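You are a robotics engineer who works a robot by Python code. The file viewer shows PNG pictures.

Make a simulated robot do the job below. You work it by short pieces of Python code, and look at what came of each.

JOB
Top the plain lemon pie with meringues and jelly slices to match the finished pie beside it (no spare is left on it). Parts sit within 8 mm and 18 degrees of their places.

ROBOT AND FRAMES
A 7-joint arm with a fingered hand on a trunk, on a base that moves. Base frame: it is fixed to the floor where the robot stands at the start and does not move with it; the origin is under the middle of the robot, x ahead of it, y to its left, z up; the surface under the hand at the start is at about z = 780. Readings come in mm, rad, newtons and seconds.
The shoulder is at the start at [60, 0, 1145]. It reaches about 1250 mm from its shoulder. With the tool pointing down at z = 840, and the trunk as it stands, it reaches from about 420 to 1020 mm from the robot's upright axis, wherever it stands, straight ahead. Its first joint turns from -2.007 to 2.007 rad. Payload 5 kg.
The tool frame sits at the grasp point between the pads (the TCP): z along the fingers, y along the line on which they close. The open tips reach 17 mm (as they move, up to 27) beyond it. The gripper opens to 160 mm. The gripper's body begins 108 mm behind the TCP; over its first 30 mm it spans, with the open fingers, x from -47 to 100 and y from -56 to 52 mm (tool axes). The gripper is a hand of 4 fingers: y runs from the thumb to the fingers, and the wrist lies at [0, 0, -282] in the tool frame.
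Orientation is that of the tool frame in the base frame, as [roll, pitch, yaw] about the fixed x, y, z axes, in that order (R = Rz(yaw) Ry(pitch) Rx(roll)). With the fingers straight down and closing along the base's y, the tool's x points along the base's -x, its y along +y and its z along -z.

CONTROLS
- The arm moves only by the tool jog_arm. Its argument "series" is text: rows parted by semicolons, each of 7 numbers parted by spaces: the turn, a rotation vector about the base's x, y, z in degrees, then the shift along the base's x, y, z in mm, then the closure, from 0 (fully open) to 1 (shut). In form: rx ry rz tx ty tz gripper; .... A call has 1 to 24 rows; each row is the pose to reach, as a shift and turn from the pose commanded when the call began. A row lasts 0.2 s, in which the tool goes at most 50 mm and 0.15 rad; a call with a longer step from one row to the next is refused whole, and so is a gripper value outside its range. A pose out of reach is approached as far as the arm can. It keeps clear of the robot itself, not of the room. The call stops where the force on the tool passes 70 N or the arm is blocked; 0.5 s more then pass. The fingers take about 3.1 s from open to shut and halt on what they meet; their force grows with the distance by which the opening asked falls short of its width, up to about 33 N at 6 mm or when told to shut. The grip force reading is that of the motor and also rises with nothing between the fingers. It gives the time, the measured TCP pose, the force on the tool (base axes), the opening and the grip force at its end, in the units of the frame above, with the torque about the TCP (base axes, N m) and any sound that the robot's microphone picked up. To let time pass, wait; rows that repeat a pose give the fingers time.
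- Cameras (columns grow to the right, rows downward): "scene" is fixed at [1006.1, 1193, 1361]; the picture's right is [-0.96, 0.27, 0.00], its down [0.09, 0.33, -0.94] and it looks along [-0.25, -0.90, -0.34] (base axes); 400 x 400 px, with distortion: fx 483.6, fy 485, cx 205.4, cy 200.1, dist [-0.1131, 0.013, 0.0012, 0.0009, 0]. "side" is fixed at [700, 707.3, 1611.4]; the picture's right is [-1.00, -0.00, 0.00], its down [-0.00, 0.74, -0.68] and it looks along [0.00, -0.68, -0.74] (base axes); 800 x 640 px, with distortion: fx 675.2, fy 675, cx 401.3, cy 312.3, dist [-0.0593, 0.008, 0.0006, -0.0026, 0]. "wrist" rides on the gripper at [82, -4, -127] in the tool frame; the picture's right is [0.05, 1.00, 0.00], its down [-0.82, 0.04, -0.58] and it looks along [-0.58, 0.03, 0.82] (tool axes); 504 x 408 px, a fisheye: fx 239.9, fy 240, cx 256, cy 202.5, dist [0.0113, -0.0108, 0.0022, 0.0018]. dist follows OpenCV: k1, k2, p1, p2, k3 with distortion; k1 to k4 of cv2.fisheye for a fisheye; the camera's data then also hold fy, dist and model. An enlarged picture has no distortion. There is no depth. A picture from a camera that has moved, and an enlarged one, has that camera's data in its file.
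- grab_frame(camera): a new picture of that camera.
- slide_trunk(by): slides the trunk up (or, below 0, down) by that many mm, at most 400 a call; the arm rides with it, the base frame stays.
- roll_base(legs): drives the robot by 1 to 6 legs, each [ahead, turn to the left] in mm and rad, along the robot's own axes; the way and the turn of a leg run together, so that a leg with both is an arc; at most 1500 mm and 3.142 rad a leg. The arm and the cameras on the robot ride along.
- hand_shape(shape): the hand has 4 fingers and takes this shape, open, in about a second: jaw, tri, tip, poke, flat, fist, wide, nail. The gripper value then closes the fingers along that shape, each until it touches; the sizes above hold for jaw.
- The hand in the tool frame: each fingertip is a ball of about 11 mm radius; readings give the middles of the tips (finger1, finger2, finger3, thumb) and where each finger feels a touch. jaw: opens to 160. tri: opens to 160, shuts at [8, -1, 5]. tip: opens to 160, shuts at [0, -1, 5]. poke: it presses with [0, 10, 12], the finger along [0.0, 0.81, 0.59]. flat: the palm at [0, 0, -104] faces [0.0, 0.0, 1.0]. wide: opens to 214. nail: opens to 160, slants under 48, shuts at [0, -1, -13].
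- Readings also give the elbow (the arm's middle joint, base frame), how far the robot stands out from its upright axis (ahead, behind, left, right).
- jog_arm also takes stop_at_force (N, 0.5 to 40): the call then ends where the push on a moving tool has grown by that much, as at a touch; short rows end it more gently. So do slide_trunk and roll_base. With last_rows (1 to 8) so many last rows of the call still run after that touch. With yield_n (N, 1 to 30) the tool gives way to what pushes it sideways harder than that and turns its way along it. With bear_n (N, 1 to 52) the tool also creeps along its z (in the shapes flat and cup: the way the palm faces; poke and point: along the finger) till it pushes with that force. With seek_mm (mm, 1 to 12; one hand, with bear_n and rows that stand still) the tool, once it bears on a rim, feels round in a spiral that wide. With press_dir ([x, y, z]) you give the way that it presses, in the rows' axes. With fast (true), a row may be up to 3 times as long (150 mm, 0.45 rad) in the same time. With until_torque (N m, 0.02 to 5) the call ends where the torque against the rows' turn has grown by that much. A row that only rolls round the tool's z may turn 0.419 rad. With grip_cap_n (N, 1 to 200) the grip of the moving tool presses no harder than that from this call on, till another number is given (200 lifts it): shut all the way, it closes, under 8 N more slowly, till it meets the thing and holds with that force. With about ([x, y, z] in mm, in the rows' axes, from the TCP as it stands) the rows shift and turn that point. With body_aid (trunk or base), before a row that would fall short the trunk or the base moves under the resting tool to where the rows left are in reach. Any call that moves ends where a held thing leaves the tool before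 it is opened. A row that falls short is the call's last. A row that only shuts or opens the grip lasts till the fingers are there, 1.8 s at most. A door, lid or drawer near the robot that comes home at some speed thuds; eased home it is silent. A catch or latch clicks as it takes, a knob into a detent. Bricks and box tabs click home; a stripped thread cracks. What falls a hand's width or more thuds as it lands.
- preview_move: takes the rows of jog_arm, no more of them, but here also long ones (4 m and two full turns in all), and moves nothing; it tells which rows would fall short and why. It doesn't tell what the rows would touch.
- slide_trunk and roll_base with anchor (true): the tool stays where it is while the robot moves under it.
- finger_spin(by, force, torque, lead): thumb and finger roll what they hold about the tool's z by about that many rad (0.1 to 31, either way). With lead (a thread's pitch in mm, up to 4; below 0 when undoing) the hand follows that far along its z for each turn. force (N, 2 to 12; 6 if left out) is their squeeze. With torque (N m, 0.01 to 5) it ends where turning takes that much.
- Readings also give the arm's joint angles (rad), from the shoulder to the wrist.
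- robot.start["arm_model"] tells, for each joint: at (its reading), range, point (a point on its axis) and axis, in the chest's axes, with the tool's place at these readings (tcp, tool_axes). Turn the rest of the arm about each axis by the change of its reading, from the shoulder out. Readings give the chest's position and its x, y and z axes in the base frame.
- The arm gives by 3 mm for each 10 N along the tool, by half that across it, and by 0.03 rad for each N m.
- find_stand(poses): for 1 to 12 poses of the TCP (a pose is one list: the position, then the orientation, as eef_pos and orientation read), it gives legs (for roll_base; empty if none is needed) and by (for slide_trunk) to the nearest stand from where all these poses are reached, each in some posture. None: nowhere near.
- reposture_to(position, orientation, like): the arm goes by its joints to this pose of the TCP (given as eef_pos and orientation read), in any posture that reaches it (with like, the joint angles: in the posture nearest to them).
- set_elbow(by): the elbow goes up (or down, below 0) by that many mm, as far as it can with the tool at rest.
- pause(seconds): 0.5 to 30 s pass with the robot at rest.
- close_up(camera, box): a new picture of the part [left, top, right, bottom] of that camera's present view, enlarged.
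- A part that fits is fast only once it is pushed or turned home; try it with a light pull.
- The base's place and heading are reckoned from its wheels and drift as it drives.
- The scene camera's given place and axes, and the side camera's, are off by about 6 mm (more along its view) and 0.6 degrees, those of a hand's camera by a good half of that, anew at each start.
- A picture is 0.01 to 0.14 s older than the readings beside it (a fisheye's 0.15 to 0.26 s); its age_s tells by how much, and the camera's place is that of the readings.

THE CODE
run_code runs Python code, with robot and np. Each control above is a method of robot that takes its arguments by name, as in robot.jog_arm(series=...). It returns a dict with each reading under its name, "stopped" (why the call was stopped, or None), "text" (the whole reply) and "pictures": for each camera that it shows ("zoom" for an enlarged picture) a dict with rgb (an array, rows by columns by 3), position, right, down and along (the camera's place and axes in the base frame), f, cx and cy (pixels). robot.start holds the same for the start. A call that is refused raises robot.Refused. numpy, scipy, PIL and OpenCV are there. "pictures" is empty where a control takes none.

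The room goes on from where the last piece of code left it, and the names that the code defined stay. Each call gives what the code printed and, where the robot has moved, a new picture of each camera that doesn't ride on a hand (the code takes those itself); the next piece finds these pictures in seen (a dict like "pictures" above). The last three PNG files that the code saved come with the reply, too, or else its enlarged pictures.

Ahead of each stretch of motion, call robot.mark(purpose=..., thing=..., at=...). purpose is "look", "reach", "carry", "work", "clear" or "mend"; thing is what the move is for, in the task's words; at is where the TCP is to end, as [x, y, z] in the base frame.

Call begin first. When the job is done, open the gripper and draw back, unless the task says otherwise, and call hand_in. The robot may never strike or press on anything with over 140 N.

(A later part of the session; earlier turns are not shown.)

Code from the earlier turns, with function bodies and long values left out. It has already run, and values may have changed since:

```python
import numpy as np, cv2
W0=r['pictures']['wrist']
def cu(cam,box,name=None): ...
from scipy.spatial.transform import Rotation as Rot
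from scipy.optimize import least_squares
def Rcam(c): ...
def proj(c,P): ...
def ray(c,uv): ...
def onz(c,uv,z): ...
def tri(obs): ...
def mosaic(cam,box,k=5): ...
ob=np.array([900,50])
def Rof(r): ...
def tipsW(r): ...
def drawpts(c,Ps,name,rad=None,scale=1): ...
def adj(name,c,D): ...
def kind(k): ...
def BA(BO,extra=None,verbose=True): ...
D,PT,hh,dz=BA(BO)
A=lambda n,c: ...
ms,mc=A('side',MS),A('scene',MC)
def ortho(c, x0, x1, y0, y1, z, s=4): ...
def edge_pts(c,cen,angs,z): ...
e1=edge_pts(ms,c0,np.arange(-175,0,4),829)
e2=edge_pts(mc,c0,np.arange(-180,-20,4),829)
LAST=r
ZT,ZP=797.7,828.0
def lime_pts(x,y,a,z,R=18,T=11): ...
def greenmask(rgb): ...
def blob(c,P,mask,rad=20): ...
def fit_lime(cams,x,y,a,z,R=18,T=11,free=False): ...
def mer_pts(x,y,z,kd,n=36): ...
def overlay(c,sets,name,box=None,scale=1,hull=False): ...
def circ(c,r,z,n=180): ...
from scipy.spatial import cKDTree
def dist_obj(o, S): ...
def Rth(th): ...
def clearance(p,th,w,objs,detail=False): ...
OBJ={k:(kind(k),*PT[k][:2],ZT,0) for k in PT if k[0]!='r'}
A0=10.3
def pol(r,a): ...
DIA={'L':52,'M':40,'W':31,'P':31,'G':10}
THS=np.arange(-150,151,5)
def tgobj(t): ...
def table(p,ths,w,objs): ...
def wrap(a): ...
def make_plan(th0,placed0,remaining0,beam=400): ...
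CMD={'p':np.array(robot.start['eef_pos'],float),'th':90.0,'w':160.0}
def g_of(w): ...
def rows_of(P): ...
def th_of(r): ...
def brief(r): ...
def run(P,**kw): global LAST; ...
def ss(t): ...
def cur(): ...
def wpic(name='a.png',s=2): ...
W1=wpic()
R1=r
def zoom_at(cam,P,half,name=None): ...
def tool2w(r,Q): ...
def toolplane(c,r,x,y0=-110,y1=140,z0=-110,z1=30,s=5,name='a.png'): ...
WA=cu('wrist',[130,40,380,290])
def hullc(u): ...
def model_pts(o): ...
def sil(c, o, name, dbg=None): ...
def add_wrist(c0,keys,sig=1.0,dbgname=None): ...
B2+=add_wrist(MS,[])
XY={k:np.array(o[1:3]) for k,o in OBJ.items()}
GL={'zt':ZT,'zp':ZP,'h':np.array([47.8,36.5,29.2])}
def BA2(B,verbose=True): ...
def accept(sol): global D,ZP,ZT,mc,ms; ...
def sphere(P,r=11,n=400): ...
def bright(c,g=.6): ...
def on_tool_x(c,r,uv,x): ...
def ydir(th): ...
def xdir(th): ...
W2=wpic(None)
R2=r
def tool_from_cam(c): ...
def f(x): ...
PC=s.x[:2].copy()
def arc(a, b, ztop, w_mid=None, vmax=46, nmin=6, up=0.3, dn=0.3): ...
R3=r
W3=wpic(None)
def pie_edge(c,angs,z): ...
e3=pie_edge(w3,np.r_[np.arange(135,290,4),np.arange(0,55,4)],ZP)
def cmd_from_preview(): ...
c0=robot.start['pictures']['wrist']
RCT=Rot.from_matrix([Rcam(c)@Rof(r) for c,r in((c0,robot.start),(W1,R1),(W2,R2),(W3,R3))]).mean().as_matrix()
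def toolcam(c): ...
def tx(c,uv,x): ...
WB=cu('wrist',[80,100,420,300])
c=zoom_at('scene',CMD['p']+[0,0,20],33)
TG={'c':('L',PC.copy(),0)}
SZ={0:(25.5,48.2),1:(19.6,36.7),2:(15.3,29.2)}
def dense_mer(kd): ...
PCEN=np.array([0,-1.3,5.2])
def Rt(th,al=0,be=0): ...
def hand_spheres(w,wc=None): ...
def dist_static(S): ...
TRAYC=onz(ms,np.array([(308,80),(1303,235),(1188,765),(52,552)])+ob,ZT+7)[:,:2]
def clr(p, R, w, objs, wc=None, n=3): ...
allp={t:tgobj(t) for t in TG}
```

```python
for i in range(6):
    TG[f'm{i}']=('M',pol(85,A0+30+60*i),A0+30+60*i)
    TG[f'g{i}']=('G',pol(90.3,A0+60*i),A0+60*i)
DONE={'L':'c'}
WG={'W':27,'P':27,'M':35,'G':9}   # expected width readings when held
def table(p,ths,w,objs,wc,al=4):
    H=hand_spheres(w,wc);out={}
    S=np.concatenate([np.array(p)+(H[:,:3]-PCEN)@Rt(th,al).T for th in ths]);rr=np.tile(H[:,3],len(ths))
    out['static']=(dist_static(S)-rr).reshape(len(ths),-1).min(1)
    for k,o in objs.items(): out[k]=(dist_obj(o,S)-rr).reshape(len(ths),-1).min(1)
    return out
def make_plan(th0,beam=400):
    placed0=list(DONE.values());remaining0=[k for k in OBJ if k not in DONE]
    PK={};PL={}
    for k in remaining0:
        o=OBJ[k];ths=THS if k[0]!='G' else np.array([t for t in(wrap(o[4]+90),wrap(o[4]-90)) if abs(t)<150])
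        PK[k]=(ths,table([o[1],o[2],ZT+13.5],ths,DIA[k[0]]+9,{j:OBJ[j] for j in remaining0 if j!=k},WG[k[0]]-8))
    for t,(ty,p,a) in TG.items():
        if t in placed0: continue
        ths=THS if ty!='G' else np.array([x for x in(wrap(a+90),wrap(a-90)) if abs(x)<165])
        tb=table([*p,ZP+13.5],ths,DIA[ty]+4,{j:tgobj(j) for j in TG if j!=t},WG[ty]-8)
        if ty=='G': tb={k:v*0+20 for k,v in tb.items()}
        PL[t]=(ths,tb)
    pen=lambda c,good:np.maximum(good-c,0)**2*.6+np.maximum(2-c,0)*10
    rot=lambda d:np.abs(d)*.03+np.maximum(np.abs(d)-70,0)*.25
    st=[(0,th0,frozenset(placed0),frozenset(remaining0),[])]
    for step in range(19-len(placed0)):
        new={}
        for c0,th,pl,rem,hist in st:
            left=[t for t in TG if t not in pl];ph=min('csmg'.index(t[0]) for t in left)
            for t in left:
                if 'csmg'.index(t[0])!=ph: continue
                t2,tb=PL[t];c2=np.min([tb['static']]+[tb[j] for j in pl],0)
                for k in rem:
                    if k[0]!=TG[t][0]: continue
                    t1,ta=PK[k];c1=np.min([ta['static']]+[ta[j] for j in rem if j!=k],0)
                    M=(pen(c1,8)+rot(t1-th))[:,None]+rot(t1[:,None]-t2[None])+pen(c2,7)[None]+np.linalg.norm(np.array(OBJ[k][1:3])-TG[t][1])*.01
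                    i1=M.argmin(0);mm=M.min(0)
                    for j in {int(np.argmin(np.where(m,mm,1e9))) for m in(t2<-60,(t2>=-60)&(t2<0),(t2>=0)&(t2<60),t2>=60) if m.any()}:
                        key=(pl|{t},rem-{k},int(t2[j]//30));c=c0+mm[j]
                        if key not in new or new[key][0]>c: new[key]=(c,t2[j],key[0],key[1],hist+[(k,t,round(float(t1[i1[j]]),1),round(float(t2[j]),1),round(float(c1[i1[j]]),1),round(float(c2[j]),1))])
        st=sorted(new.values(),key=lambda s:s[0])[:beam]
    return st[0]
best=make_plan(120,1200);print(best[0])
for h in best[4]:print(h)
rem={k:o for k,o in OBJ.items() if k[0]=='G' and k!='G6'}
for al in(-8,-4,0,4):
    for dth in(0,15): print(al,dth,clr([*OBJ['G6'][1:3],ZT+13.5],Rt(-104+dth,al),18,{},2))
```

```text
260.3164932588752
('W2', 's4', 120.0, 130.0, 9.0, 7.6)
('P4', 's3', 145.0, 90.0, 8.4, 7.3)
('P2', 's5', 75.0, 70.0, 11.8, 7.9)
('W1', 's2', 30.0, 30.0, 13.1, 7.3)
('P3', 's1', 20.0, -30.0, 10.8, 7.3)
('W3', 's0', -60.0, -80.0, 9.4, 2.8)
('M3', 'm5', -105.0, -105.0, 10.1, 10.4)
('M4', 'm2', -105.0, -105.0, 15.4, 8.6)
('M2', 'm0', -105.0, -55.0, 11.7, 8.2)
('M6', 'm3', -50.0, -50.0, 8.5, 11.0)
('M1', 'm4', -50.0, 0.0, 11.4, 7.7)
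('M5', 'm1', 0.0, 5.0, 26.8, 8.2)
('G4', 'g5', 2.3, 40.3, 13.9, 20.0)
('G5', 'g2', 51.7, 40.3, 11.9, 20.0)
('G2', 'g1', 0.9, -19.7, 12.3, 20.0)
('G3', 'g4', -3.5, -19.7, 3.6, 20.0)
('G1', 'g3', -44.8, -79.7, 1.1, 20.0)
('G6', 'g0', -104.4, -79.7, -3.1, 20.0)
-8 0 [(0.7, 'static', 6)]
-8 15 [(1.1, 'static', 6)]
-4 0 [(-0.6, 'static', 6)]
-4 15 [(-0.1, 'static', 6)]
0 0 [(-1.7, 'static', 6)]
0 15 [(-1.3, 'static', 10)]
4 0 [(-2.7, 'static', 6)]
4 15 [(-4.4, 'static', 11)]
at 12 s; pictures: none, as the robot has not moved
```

```python
ST=np.r_[CMD['p']+Rth(120)@PCEN,120,0,0,0.]   # pinch centre x,y,z, theta, al, be, width
def tcp_of(s): R=Rt(*s[3:6]);return s[:3]-R@PCEN,R
def rows7(P):
    p0,R0=tcp_of(ST);out=[]
    for s in P:
        p,R=tcp_of(s);rv=np.degrees(Rot.from_matrix(R@R0.T).as_rotvec());d=p-p0
        out.append(' '.join(f'{v:.3f}' for v in(*rv,*d))+f' {g_of(s[6]):.4f}')
    return '; '.join(out)
LOG=[]
def go(P,**kw):
    global ST,LAST
    P=np.array(P,float);r=robot.jog_arm(series=rows7(P),**kw);LAST=r
    ST=P[-1].copy()
    if r['stopped']:
        R=Rof(r);c=np.array(r['eef_pos'])+R@PCEN;print('STOPPED at',c)
        ST[:3]=c
    p,R=tcp_of(ST);LOG.append((ST.copy(),r))
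    print('t',r['time'],'err',(np.array(r['eef_pos'])-p).round(1),'rot',np.degrees(Rot.from_matrix(Rof(r)@R.T).as_rotvec()).round(1),'w',r['width'],'gf',r['grasp_force'],'F',r.get('mean force',r['ft_force']),'tips',r['fingertips'],'touch',r.get('touch'),r['stopped'] or '')
    for l in r['text'].split('\n'):
        if l.split(':')[0] not in('time','eef_pos','orientation','ft_force','ft_torque','width','grasp_force','shape','fingertips','joint angles','elbow','trunk travel left (down, up)','robot x, y, heading','stands out','chest position','chest axes','touch','mean force',"joints allow a turn about the tool's z of"): print('   >',l)
    return r
def arc(a,b,ztop,vmax=44,up=.25,dn=.25):
    s=np.linspace(0,1,800);P=np.zeros((800,7))
    h=ss((s-up*.62)/(1-up*.62-dn*.62))
    for j in(0,1,3,4,5): P[:,j]=a[j]+(b[j]-a[j])*h
    P[:,2]=a[2]+(ztop-a[2])*np.sin(np.clip(s/up,0,1)*np.pi/2)+(b[2]-ztop)*(1-np.sin(np.clip((1-s)/dn,0,1)*np.pi/2))
    P[:,6]=a[6]+(b[6]-a[6])*ss((s-up*.8)/.3)
    d=np.diff(P,axis=0);dl=np.linalg.norm(d[:,:3],axis=1)
    L=np.r_[0,np.cumsum(dl)];Lm=(L[1:]+L[:-1])/2
    v=np.minimum(np.minimum(np.sqrt(2*8*Lm+4),np.sqrt(2*5.5*(L[-1]-Lm)+.5)),vmax)
    dt=np.maximum(dl/v,np.linalg.norm(d[:,3:6],axis=1)/8.0);T=np.r_[0,np.cumsum(dt)];n=int(np.ceil(T[-1]))
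    tt=np.arange(1,n+1)/n*T[-1]
    return np.array([np.interp(tt,T,P[:,j]) for j in range(7)]).T
def check(P,skip=(),held=None,wheld=None):
    objs={k:o for k,o in OBJ.items() if k not in skip};Q=np.r_[[ST],P];worst=(99,)
    for i in range(len(Q)-1):
        for t in(.25,.5,.75,1):
            s=Q[i]+(Q[i+1]-Q[i])*t
            c=clr(s[:3],Rt(*s[3:6]),wheld or s[6],objs,s[6],1)[0]
            if c[0]<worst[0]: worst=c+(i,)
            if held is not None:
                rr=DIA[held[0]]/2 if held[0]!='G' else 6;S=np.array([s[:3]-[0,0,8]])
                for k,o in objs.items():
                    dd=float(dist_obj(o,S)[0]-rr) if s[2]-14<o[3]+(18 if o[0]=='G' else SZ[o[0]][1])+5 else 99
                    if dd<worst[0]: worst=(round(dd,1),k,'held',i)
    print('rows',len(P),'least clearance',worst);return worst[0]
def wristcam(c):
    # the wrist camera placed by the commanded pose, blended with the (noisy) reading
    p,R=tcp_of(ST);R=Rof(LAST);o=dict(c)
    pos=p+R@np.array([82.3,-4.2,-127.2]);pos2=np.array(LAST['eef_pos'])+R@np.array([82.3,-4.2,-127.2])
    o['position']=.6*pos+.2*pos2+.2*c['position'];return o
def look(name='a.png',keys=None,box=(110,50,400,320),s=2):
    c=wristcam(cu('wrist',box));p,R=tcp_of(ST)
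    sets=[model_pts(OBJ[k]) for k in(keys or OBJ) if np.hypot(*(np.array(OBJ[k][1:3])-ST[:2]))<110]
    overlay(bright(A('wrist',c),.7),sets,name,None,s,True);return c
def release(thing,w):
    robot.mark(purpose='clear',thing=thing,at=list(tcp_of(ST)[0].round(1)))
    q=ST.copy();q[6]=w;return go([q])
NAME={'W':'white meringue','P':'pink meringue','M':'toasted meringue','G':'jelly slice','L':'large meringue'}
def reach(k,th,al=4,be=0,h=13.5,w=None,ztop=892,xy=None,dry=False):
    xy=OBJ[k][1:3] if xy is None else xy
    b=np.r_[xy,ZT+h,th,al,be,w or DIA[k[0]]+9];P=arc(ST,b,ztop);c=check(P,[k,LASTPUT])
    t=robot.preview_move(series=rows7(P))['text'].split('\n')[0]
    if dry or c<0 or 'every row' not in t: print('not run',t);return
    robot.mark(purpose='reach',thing=NAME[k[0]],at=list(tcp_of(b)[0].round(1)));return go(P)
OBJ['L']=(0,*PC,ZP,0);LASTPUT='L'
release('large meringue',60)
reach('W2',120,ztop=900)
look();
```

```text
t 13.0 err [ 0.6  0.1 -0.1] rot [-0.1  0.1 -0.2] w 59.5 gf 0.1 F [-0.06, 0.05, 0.07] tips [[30.4, 118.9, -10.0], [-0.1, 40.2, 6.0], [-30.8, 123.9, -14.2], [0.1, -42.5, 4.0]] touch None 
rows 16 least clearance (9.0, 'W1', 7, 15)
t 16.6 err [-0.9 -1.5  0.9] rot [-0.1 -0.1  0.1] w 42.0 gf 0.0 F [0.6, 0.1, 1.1] tips [[30.0, 121.7, -12.7], [-0.7, 31.2, 6.2], [-30.4, 124.6, -14.5], [0.6, -32.5, 4.2]] touch [None, None, None, [2.9, -38.0, 17.8]]
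at 17 s; pictures: scene, side, a.png
```

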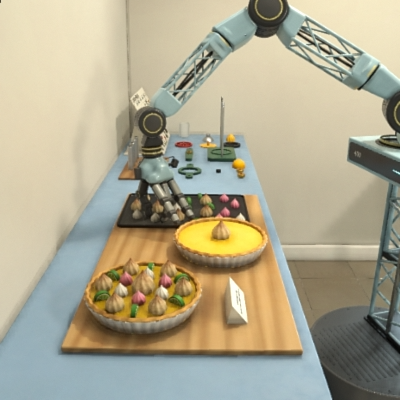

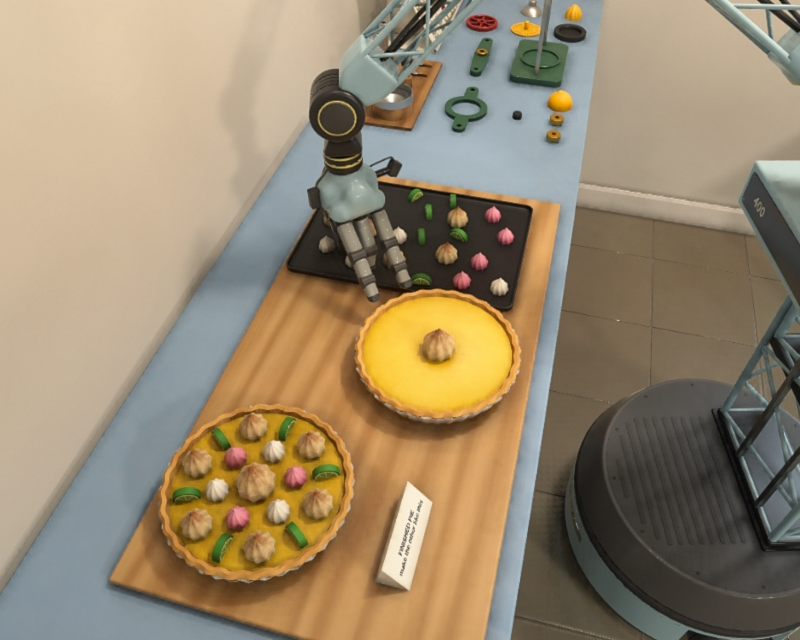

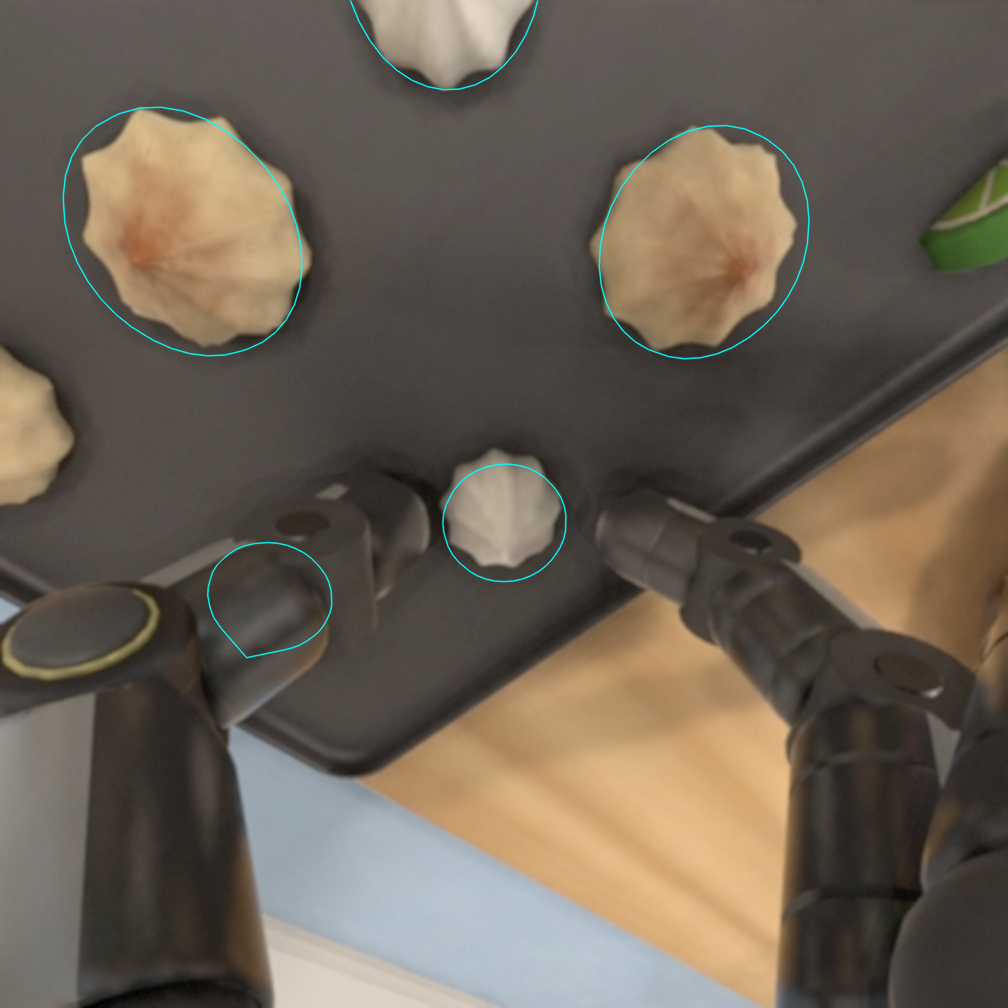

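```python
W4=wristcam(wpic(None));R4=LAST
W2c=dict(W2);W2c['position']=.6*(np.array([710.4,-286.5,818.5])+Rof(R2)@[82.3,-4.2,-127.2])+.4*W2['position']
WVIEWS={}
def BA3(B,fs_prior=.01,verbose=True):
    names=sorted({o[2] for o in B if isinstance(o[2],str)});ix={k:i for i,k in enumerate(names)}
    grp={}
    for j,o in enumerate(B): grp.setdefault(id(o[1]),[]).append(j)
    wv=sorted({tuple(np.round(o[1]['position'],2)) for o in B if o[0]=='wrist' and isinstance(o[2],str)});wi={k:i for i,k in enumerate(wv)};n0=24+3*len(wv)
    def unpack(x): return {'side':x[:6],'scene':x[6:12],'wrist':x[12:18]},x[18],x[19],x[20:23],x[23],x[24:n0].reshape(-1,3),x[n0:].reshape(-1,2)
    def res(x):
        D,zt,zp,h,fs,off,xy=unpack(x);r=np.zeros((len(B),2))
        for js in grp.values():
            n,c0=B[js[0]][:2];c=adj(n,c0,D);P=[]
            if n=='wrist':
                c['f']=c['f']*(1+fs)
                if 'fy' in c:c['fy']=c['fy']*(1+fs)
                key=tuple(np.round(c0['position'],2))
                if key in wi: c['position']=c['position']+off[wi[key]]
            for j in js:
                k=B[j][2]
                P.append(k if not isinstance(k,str) else [*xy[ix[k]],(zp if k[0]=='r' else zt)+(h[kind(k)] if B[j][5] is None else B[j][5])])
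            r[js]=(proj(c,P)-np.array([B[j][3] for j in js]))/np.array([B[j][4] for j in js])[:,None]
        pr=[np.r_[D[n][:3]/(np.array([4,4,7])*s),D[n][3:]/(0.007*s)] for n,s in(('side',1),('scene',1),('wrist',.55))]
        return np.r_[r.ravel(),np.concatenate(pr),(h-[48,36.7,29.4])/.4,fs/fs_prior,off.ravel()/.9,(zt-798.6)/.7,(zp-zt-30.4)/.6]
    x0=np.r_[D['side'],D['scene'],D['wrist'],GL['zt'],GL['zp'],GL['h'],0,np.zeros(3*len(wv)),np.concatenate([XY[k] for k in names])]
    xs=np.r_[[1,1,1,.001,.001,.001]*3,np.ones(len(x0)-18)];xs[23]=.003
    s=least_squares(res,x0,x_scale=xs,loss='soft_l1',f_scale=2)
    Dn,zt,zp,h,fs,off,xy=unpack(s.x)
    print('cost',round(s.cost,1),len(s.fun),{k:(v[:3].round(1),np.degrees(v[3:]).round(2)) for k,v in Dn.items()},'zt,zp',round(zt,1),round(zp,1),h.round(1),'fs',round(fs,4));print([(tuple(int(a) for a in k),o.round(1)) for k,o in zip(wv,off)])
    for o,e in zip(B,s.fun[:2*len(B)].reshape(-1,2)):
        if np.abs(e).max()>2.2: print('  big',o[0],o[2],(e*o[4]).round(1))
    return Dn,zt,zp,h,{k:xy[ix[k]] for k in names},fs
B3=[o for o in B2 if not(o[0]=='wrist' and not isinstance(o[2],str))]
B3+=add_wrist(W2c,['M2','M3','M6','G1','G2','G3','W1','W2'],.8,'a.png');print()
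B3+=add_wrist(W4,['W2','M3','M4','W3','G4','G6','M5','G2'],.8,'b.png');print()
B3+=add_wrist(W3,['M4','G6','W1','W2'],.8);print()
for fp in(.0001,.02):
    sol=BA3(B3,fp);print({k:(v-XY[k]).round(1).tolist() for k,v in sol[4].items() if k[0]!='r'})
```

```text
skip M2 (array([-2.78388553,  6.69335025]), 1.6194342496119913)
M3 [ 1.3 -0.3] 0.92 | M6 [ 0.7 -0.9] 0.91 | G1 [ 2.4 -1.4] 0.98 | G2 [ 0.4 -1.3] 1.03 | skip G3 None
W1 [ 0.6 -1.1] 0.96 | skip W2 (array([1.73586388, 4.29652329]), 1.4681580822659863)

W2 [-1.9 -5.2] 0.91 | M3 [ 2.7 -2.9] 0.91 | M4 [-3.1 -2.1] 0.91 | skip W3 None
skip G4 None
G6 [-4.9 -3. ] 1.02 | skip M5 None
skip G2 None

M4 [ 2.3 -0.8] 1.0 | G6 [ 2.8 -1.4] 1.09 | skip W1 None
skip W2 (array([-2.72524756,  1.87965805]), 1.5055543358455776)

cost 29.7 273 {'side': (array([-4.4,  1.4, -5.4]), array([-0.08,  0.12,  0.56])), 'scene': (array([-0.3, -0.1, -0.5]), array([ 0.09, -0.1 , -0.75])), 'wrist': (array([-1.2,  1.4,  9.2]), array([ 0.04, -0.13, -0.12]))} zt,zp 798.4 828.8 [48.2 36.7 29.1] fs 0.0
[((505, -396, 1188), array([ 0.4,  0. , -0.2])), ((578, 24, 988), array([ 0.1, -0.4,  0.3])), ((641, -330, 945), array([ 0.4, -0.6, -0.6])), ((641, -335, 1006), array([-0.5, -0.1, -1.2])), ((721, -208, 944), array([0.1, 0.9, 2.3]))]
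{'G1': [-0.2, -1.0], 'G2': [-0.1, -1.1], 'G3': [-0.2, -1.0], 'G4': [-0.2, -0.8], 'G5': [-0.4, -0.8], 'G6': [-0.1, -1.2], 'L': [-0.1, -0.9], 'M1': [-0.0, -1.0], 'M2': [0.0, -0.9], 'M3': [-0.1, -0.5], 'M4': [0.1, -0.6], 'M5': [-0.3, -0.8], 'M6': [-0.4, -0.8], 'P1': [-0.4, -0.9], 'P2': [-0.5, -0.9], 'P3': [-0.4, -0.8], 'P4': [-0.3, -0.7], 'W1': [-0.0, -0.9], 'W2': [-0.1, -1.2], 'W3': [-0.1, -0.8], 'W4': [-0.4, -0.7]}
cost 29.1 273 {'side': (array([-4.5,  1.3, -4.8]), array([-0.07,  0.13,  0.56])), 'scene': (array([-0.5, -0.1,  0.3]), array([ 0.09, -0.09, -0.74])), 'wrist': (array([-1.4,  1.5,  7.8]), array([ 0.07, -0.1 , -0.12]))} zt,zp 798.4 828.8 [48.2 36.7 29.1] fs 0.0053
[((505, -396, 1188), array([ 0.2, -0. ,  0.1])), ((578, 24, 988), array([ 0. , -0.5,  0.4])), ((641, -330, 945), array([ 0.5, -0.5, -0.9])), ((641, -335, 1006), array([-0.5, -0.1, -1.3])), ((721, -208, 944), array([0.2, 1.1, 1.9]))]
{'G1': [-0.2, -1.1], 'G2': [-0.2, -1.2], 'G3': [-0.2, -1.0], 'G4': [-0.3, -0.8], 'G5': [-0.5, -0.8], 'G6': [-0.1, -1.3], 'L': [-0.1, -1.0], 'M1': [-0.1, -1.0], 'M2': [-0.1, -0.9], 'M3': [-0.1, -0.6], 'M4': [0.0, -0.7], 'M5': [-0.3, -0.8], 'M6': [-0.5, -0.9], 'P1': [-0.4, -1.0], 'P2': [-0.4, -0.9], 'P3': [-0.3, -0.9], 'P4': [-0.2, -0.9], 'W1': [-0.1, -1.0], 'W2': [-0.2, -1.3], 'W3': [-0.2, -0.9], 'W4': [-0.3, -0.8]}
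at 17 s; pictures: a.png, b.png
```

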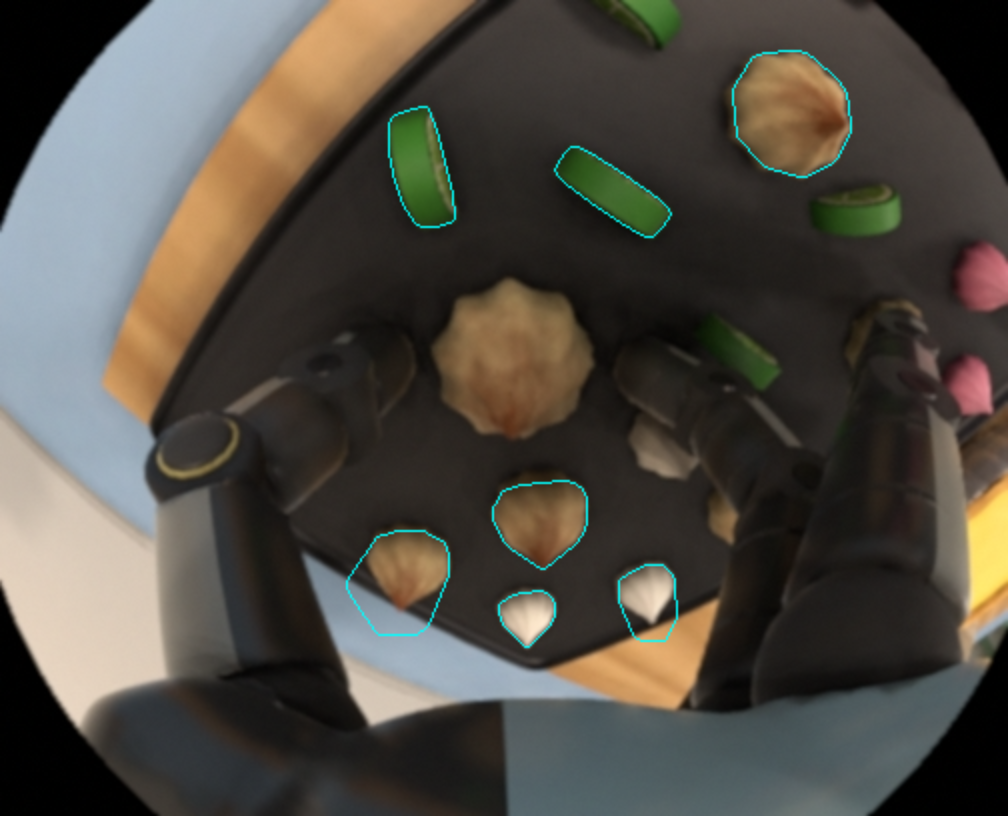

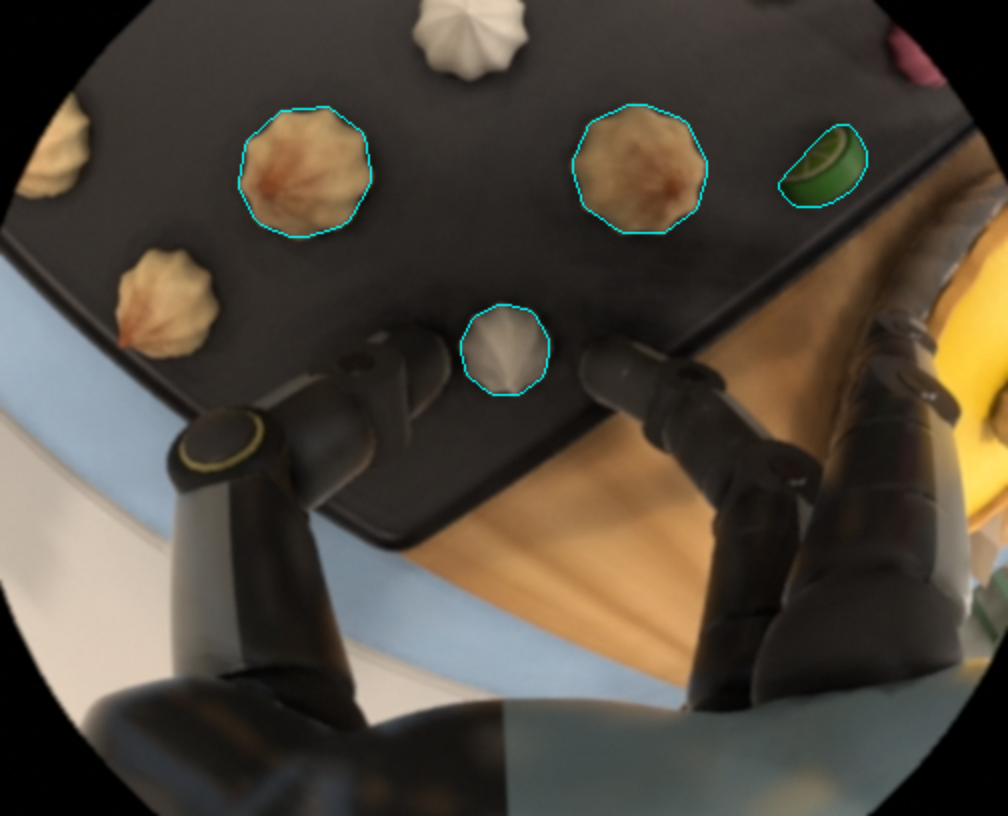

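```python
sol=BA3(B3,.0001);accept(sol)
def refit_pc():
    global PC
    s=least_squares(lambda x:np.r_[np.hypot(*(onz(ms,e1,ZP)[:,:2]-x[:2]).T)-x[2],np.hypot(*(onz(mc,e2,ZP)[:,:2]-x[:2]).T)-x[2]],[*PC,111],loss='soft_l1',f_scale=.4)
    w3=A('wrist',W3);s2=least_squares(lambda x:np.hypot(*(onz(w3,e3,ZP)[:,:2]-x[:2]).T)-x[2],[*PC,111],loss='soft_l1',f_scale=.4);print('pie',s.x.round(1),s2.x.round(1))
refit_pc()
def tip_of(k_xy,z,kd,name=None):
    pass
SL=zoom_at('side',[*PC,ZP+20],53);CL=zoom_at('scene',[*PC,ZP+20],33)
overlay(A('side',SL),[mer_pts(*PC,ZP,0)],'b.png',[250,170,550,470],3,True)
def grip(k,d=(0,0,0),al=None,cap=4):
    q=ST.copy();q[:3]+=d;q[6]=WG[k[0]]-9
    if al is not None:q[4]=al
    rows=[q]
    if np.any(d): q1=q.copy();q1[6]=ST[6]-3;rows=[q1,q,q]
    return go(rows,grip_cap_n=cap)
print(ST,XY['W2'])
grip('W2',np.r_[XY['W2']-ST[:2]-[0,.7],1.0],al=2)
look();
```

```text
cost 29.7 273 {'side': (array([-4.4,  1.4, -5.4]), array([-0.08,  0.12,  0.56])), 'scene': (array([-0.3, -0.1, -0.5]), array([ 0.09, -0.1 , -0.75])), 'wrist': (array([-1.2,  1.4,  9.2]), array([ 0.04, -0.13, -0.12]))} zt,zp 798.4 828.8 [48.2 36.7 29.1] fs 0.0
[((505, -396, 1188), array([ 0.4,  0. , -0.2])), ((578, 24, 988), array([ 0.1, -0.4,  0.3])), ((641, -330, 945), array([ 0.4, -0.6, -0.6])), ((641, -335, 1006), array([-0.5, -0.1, -1.2])), ((721, -208, 944), array([0.1, 0.9, 2.3]))]
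pie [649.6  68.  112. ] [650.3  68.9 110.8]
[ 786.66267438 -156.41498257  812.50591113  120.            4.
    0.           40.        ] [ 786.53486572 -157.62882878]
t 18.7 err [ 0.1 -0.9  1.8] rot [0.  0.1 0.1] w 20.3 gf 4.4 F [-0.13, -0.08, 1.31] tips [[30.2, 109.5, -3.8], [0.4, 16.9, 5.5], [-30.1, 110.2, -2.4], [-0.1, -22.6, 3.7]] touch [None, [-0.2, 10.1, 11.3], None, [-0.3, -16.4, 8.5]]
at 19 s; pictures: scene, side, b.png, a.png
```

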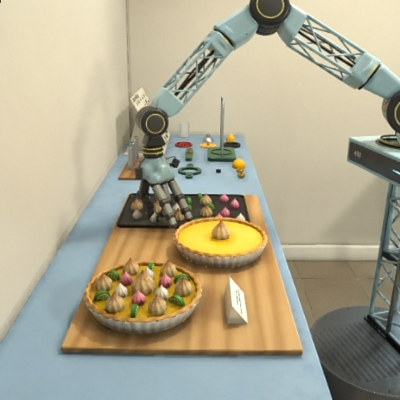

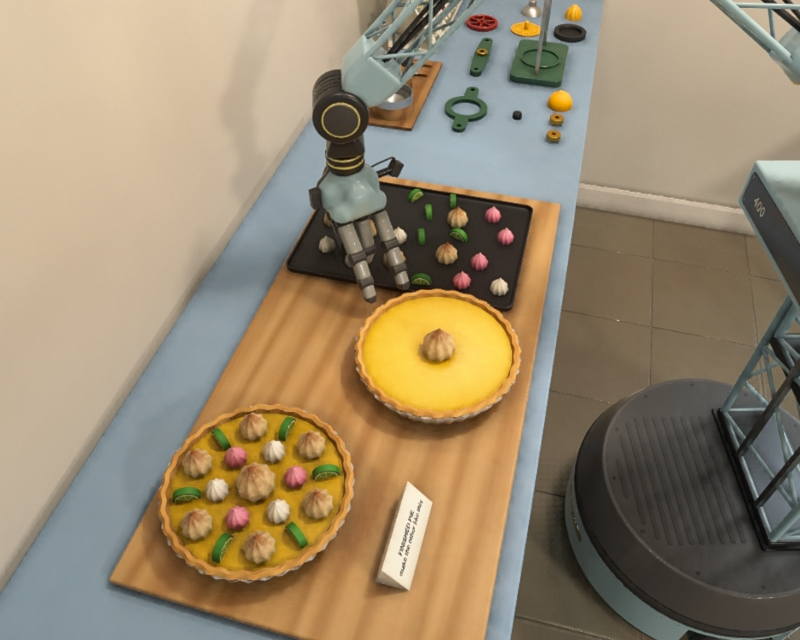

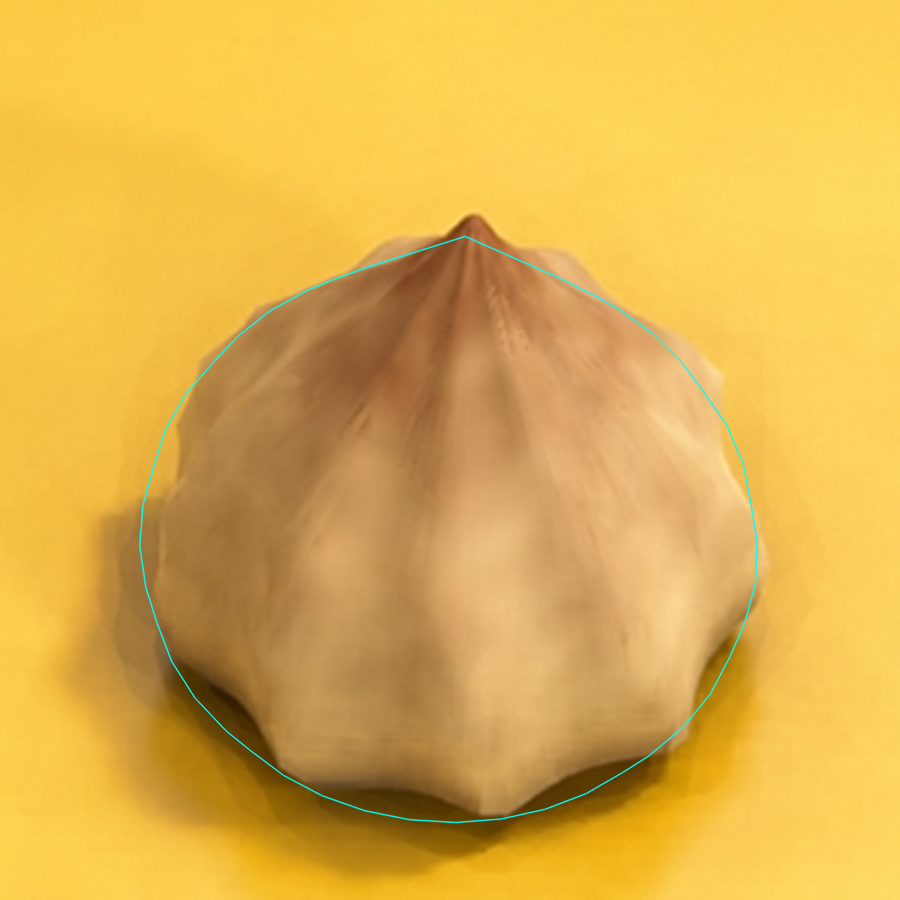

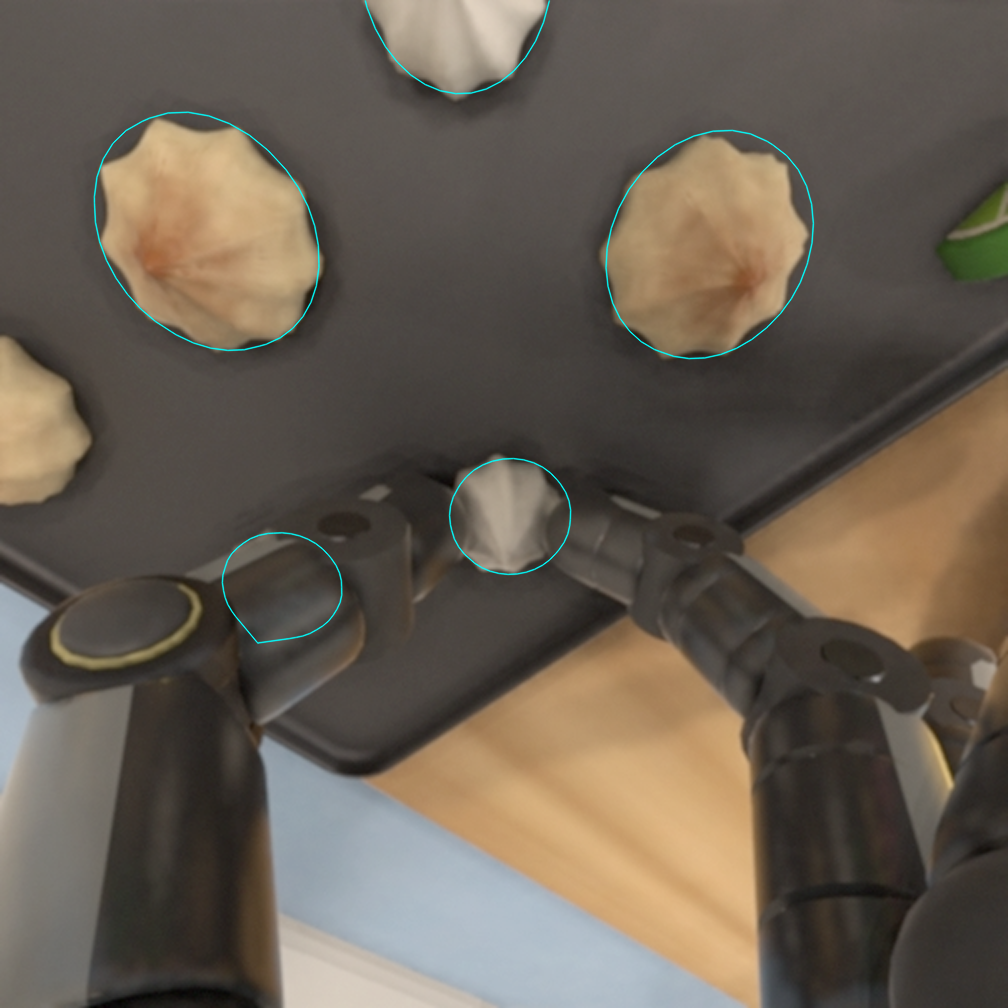

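```python
robot.mark(purpose='mend',thing='white meringue',at=list((tcp_of(ST)[0]-[0,0,3]).round(1)))
q=ST.copy();q[6]=33;q2=q.copy();q2[2]-=1.5;q2[4]=1.2;q3=q2.copy();q3[2]-=1.3
r=go([q,q2,q3]);print(ST)
```

```text
t 20.6 err [ 0.3 -0.1  1.8] rot [0.2 0.  0.1] w 31.7 gf 0.0 F [-0.5, -0.4, 2.8] tips [[29.6, 124.6, -13.8], [0.0, 26.8, 6.6], [-29.8, 119.6, -10.2], [-0.5, -29.0, 3.9]] touch [None, None, None, [0.0, -33.5, 19.0]] 
[ 786.53486572 -158.32882878  810.70591113  120.            1.2
    0.           33.        ]
at 21 s; pictures: scene, side
```

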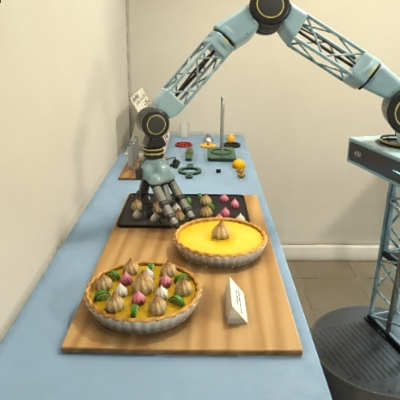

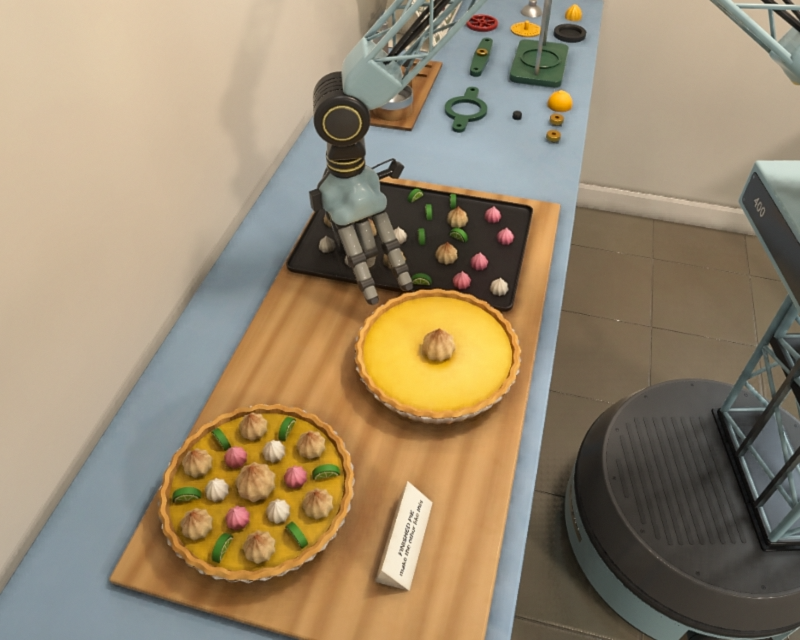

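```python
q=ST.copy();q[6]=16;q[4]=0;q[2]+=.3
r=go([q,q,q],grip_cap_n=4)
look();
```

```text
t 21.7 err [0.4 0.7 2.1] rot [-0.  -0.   0.1] w 23.3 gf 4.0 F [0.06, -0.1, 0.33] tips [[30.4, 115.6, -6.4], [-0.7, 23.3, 5.7], [-30.4, 112.2, -4.5], [0.4, -24.4, 4.2]] touch [None, [-0.3, 13.8, 7.4], None, [-0.2, -13.3, 9.0]]
at 22 s; pictures: scene, side, a.png
```

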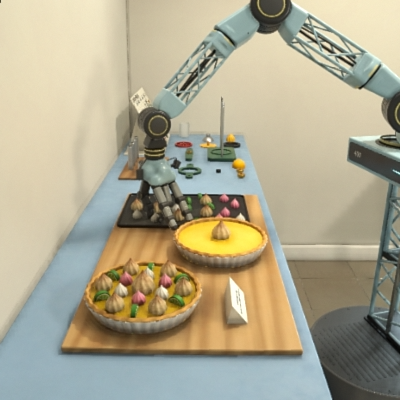

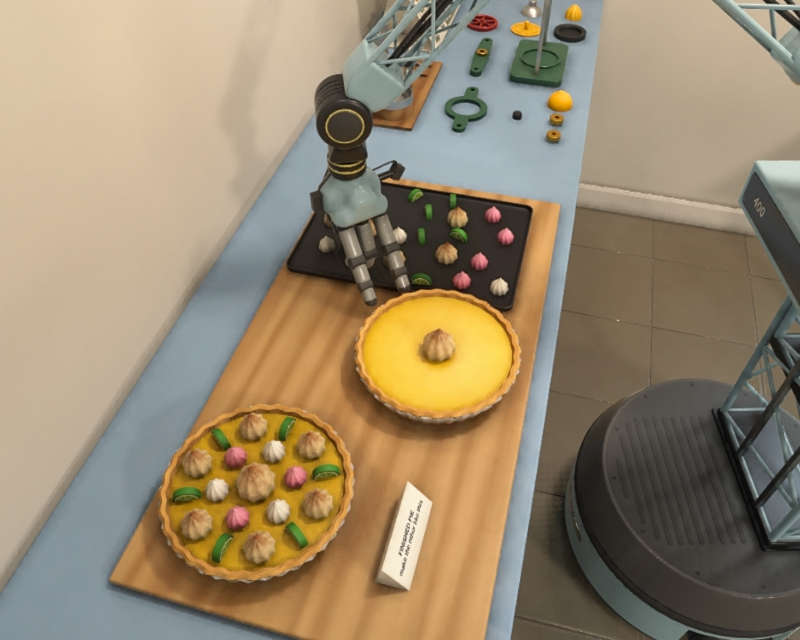

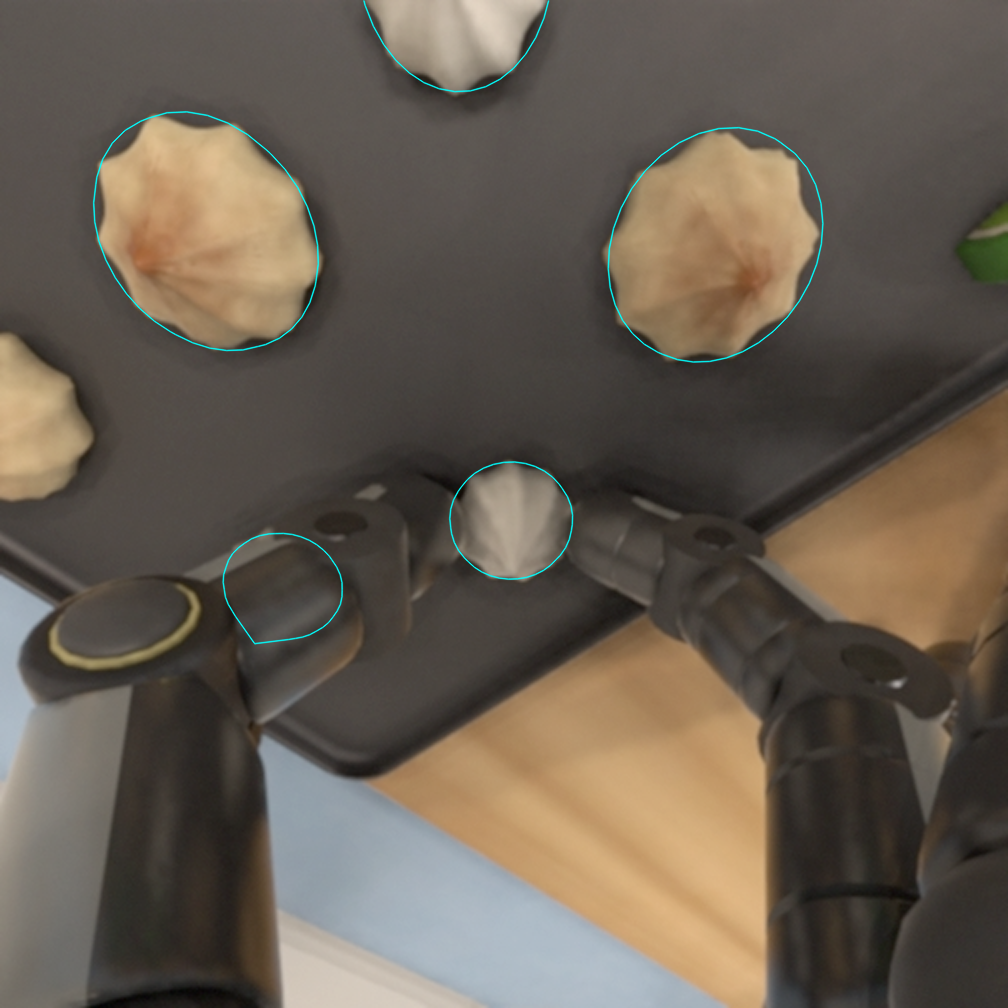

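```python
import ast
def true_cmd():
    t=robot.preview_move(series=f"0 0 0 0 0 0 {g_of(ST[6])}")['text']
    T=np.array(ast.literal_eval(t.split('(base frame): ')[1].split('\n')[0]));p,R=tcp_of(ST)
    return (T-np.array(LAST['fingertips'])@R.T).mean(0)-p
d=true_cmd();print('commanded offset',d.round(2));ST[:3]+=d
PC=np.array([649.8,68.2])
def set_targets():
    TG['c']=('L',PC.copy(),0)
    for i in range(6):
        TG[f's{i}']=('W' if i%2==0 else 'P',pol(50.3,A0+60*i),A0+60*i)
        TG[f'm{i}']=('M',pol(85.2,A0+30+60*i),A0+30+60*i)
        TG[f'g{i}']=('G',pol(90,A0+60*i),A0+60*i)
set_targets();OBJ['L']=(0,649.1,67.0,ZP,0)
def carry(k,t,th,dz=30.4+.6,ztop=900,off=(0,0),dry=False,minc=0):
    # off: the part's middle from the pinch centre, along tool x and y
    b=ST.copy();b[:2]=TG[t][1]-off[0]*xdir(th)-off[1]*ydir(th);b[2]+=dz;b[3]=th
    P=arc(ST,b,ztop);c=check(P,[k],k,LAST['width']+3)
    tx_=robot.preview_move(series=rows7(P))['text'].split('\n')[0]
    if dry or c<minc or 'every row' not in tx_: print('not run',tx_);return
    robot.mark(purpose='carry',thing=NAME[k[0]],at=list(tcp_of(b)[0].round(1)));r=go(P)
    if not r['stopped']: OBJ[k]=tgobj(t);DONE[k]=t
    return r
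print(ST)
carry('W2','s4',130,dz=30.4+1.2,ztop=890)
look();
c=zoom_at('scene',ST[:3],33);overlay(bright(A('scene',c)),[model_pts(OBJ['W2'])],'b.png',None,2,True)
```

```text
commanded offset [ 0.14  0.08 -0.21]
[ 786.67254809 -158.24532278  810.8         120.            0.
    0.           16.        ]
rows 15 least clearance (2.0, 'static', 12, 14)
t 25.0 err [-1.2 -0.7  1.7] rot [-0.2  0.  -0. ] w 23.6 gf 3.5 F [-0.8, 0.4, 1.5] tips [[30.0, 111.5, -3.8], [-0.7, 23.3, 5.7], [-29.9, 110.1, -3.3], [0.4, -24.4, 4.2]] touch [None, [0.4, 13.7, 9.1], None, [-0.1, -15.1, 9.1]]
at 25 s; pictures: scene, side, a.png, b.png
```

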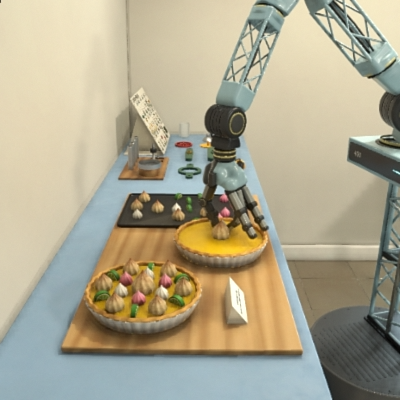

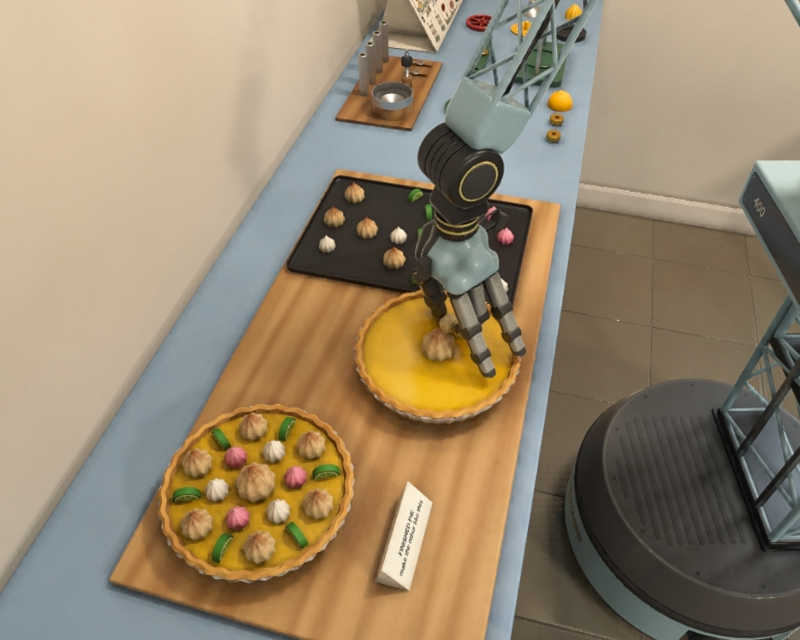

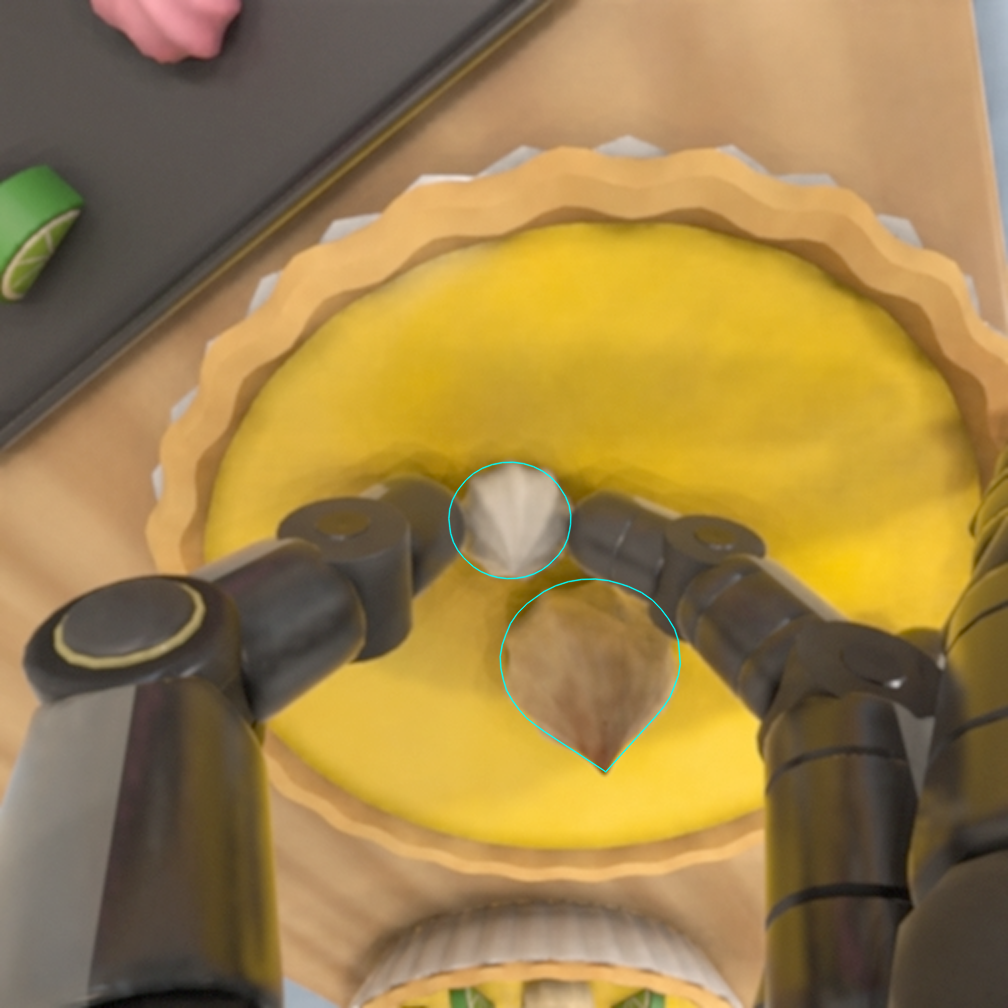

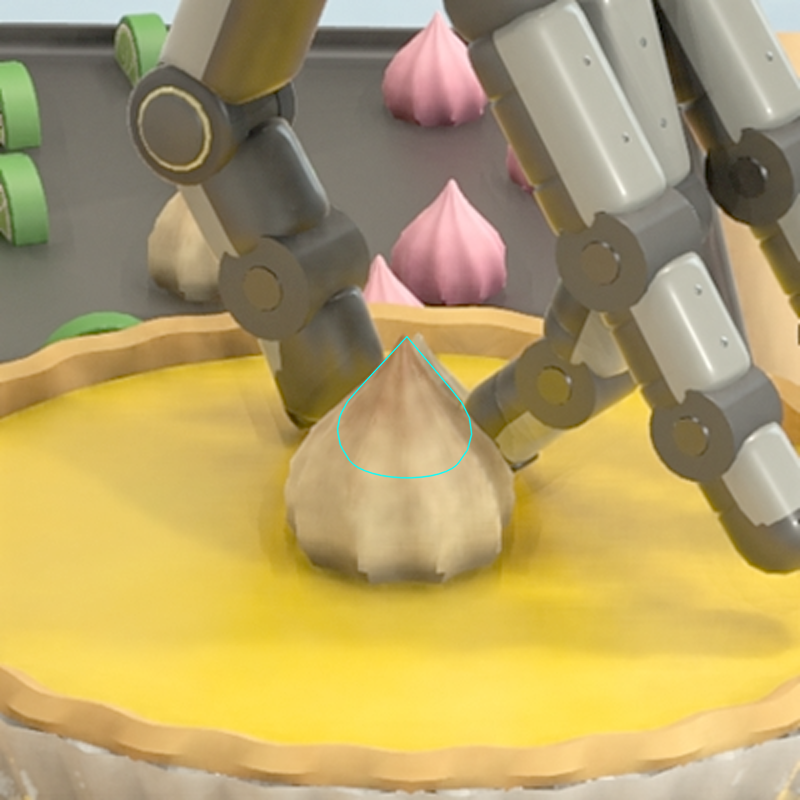

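```python
WG.update(W=24,P=24,M=33)
release('white meringue',35);LASTPUT='W2'
_table=table
def table(p,ths,w,objs,wc,al=2): return _table(np.array(p)+[0,0,1],ths,w,objs,wc,al)
best=make_plan(130,800);print(best[0])
for h in best[4]:print(h)
```

```text
t 26.3 err [-1.2 -0.6  1.4] rot [-0.2  0.  -0. ] w 36.1 gf 0.0 F [-0.43, -0.28, 1.35] tips [[30.2, 110.9, -3.0], [0.2, 28.2, 5.8], [-30.4, 108.8, -2.8], [0.0, -31.7, 3.9]] touch [None, [0.4, 26.5, 18.8], None, [-2.9, -36.4, 18.9]] 
220.68702074325222
('P3', 's3', 125.0, 90.0, 8.2, 7.4)
('P2', 's5', 75.0, 55.0, 9.4, 6.9)
('W1', 's2', 30.0, 30.0, 12.7, 7.4)
('P4', 's1', -25.0, -30.0, 7.2, 7.4)
('W3', 's0', -65.0, -80.0, 8.0, 3.5)
('M3', 'm5', -105.0, -105.0, 8.0, 9.8)
('M4', 'm2', -105.0, -105.0, 13.6, 8.5)
('M2', 'm0', -105.0, -55.0, 11.0, 8.5)
('M6', 'm3', -45.0, -45.0, 7.6, 8.5)
('M1', 'm4', -45.0, 0.0, 9.4, 7.4)
('M5', 'm1', 0.0, 5.0, 26.8, 8.5)
('G4', 'g5', 2.3, 40.3, 15.9, 20.0)
('G5', 'g2', 51.7, 40.3, 9.6, 20.0)
('G2', 'g1', 0.9, -19.7, 13.6, 20.0)
('G3', 'g4', -3.5, -19.7, 3.4, 20.0)
('G1', 'g3', -44.8, -79.7, 0.5, 20.0)
('G6', 'g0', -104.4, -79.7, -1.0, 20.0)
at 26 s; pictures: scene, side
```

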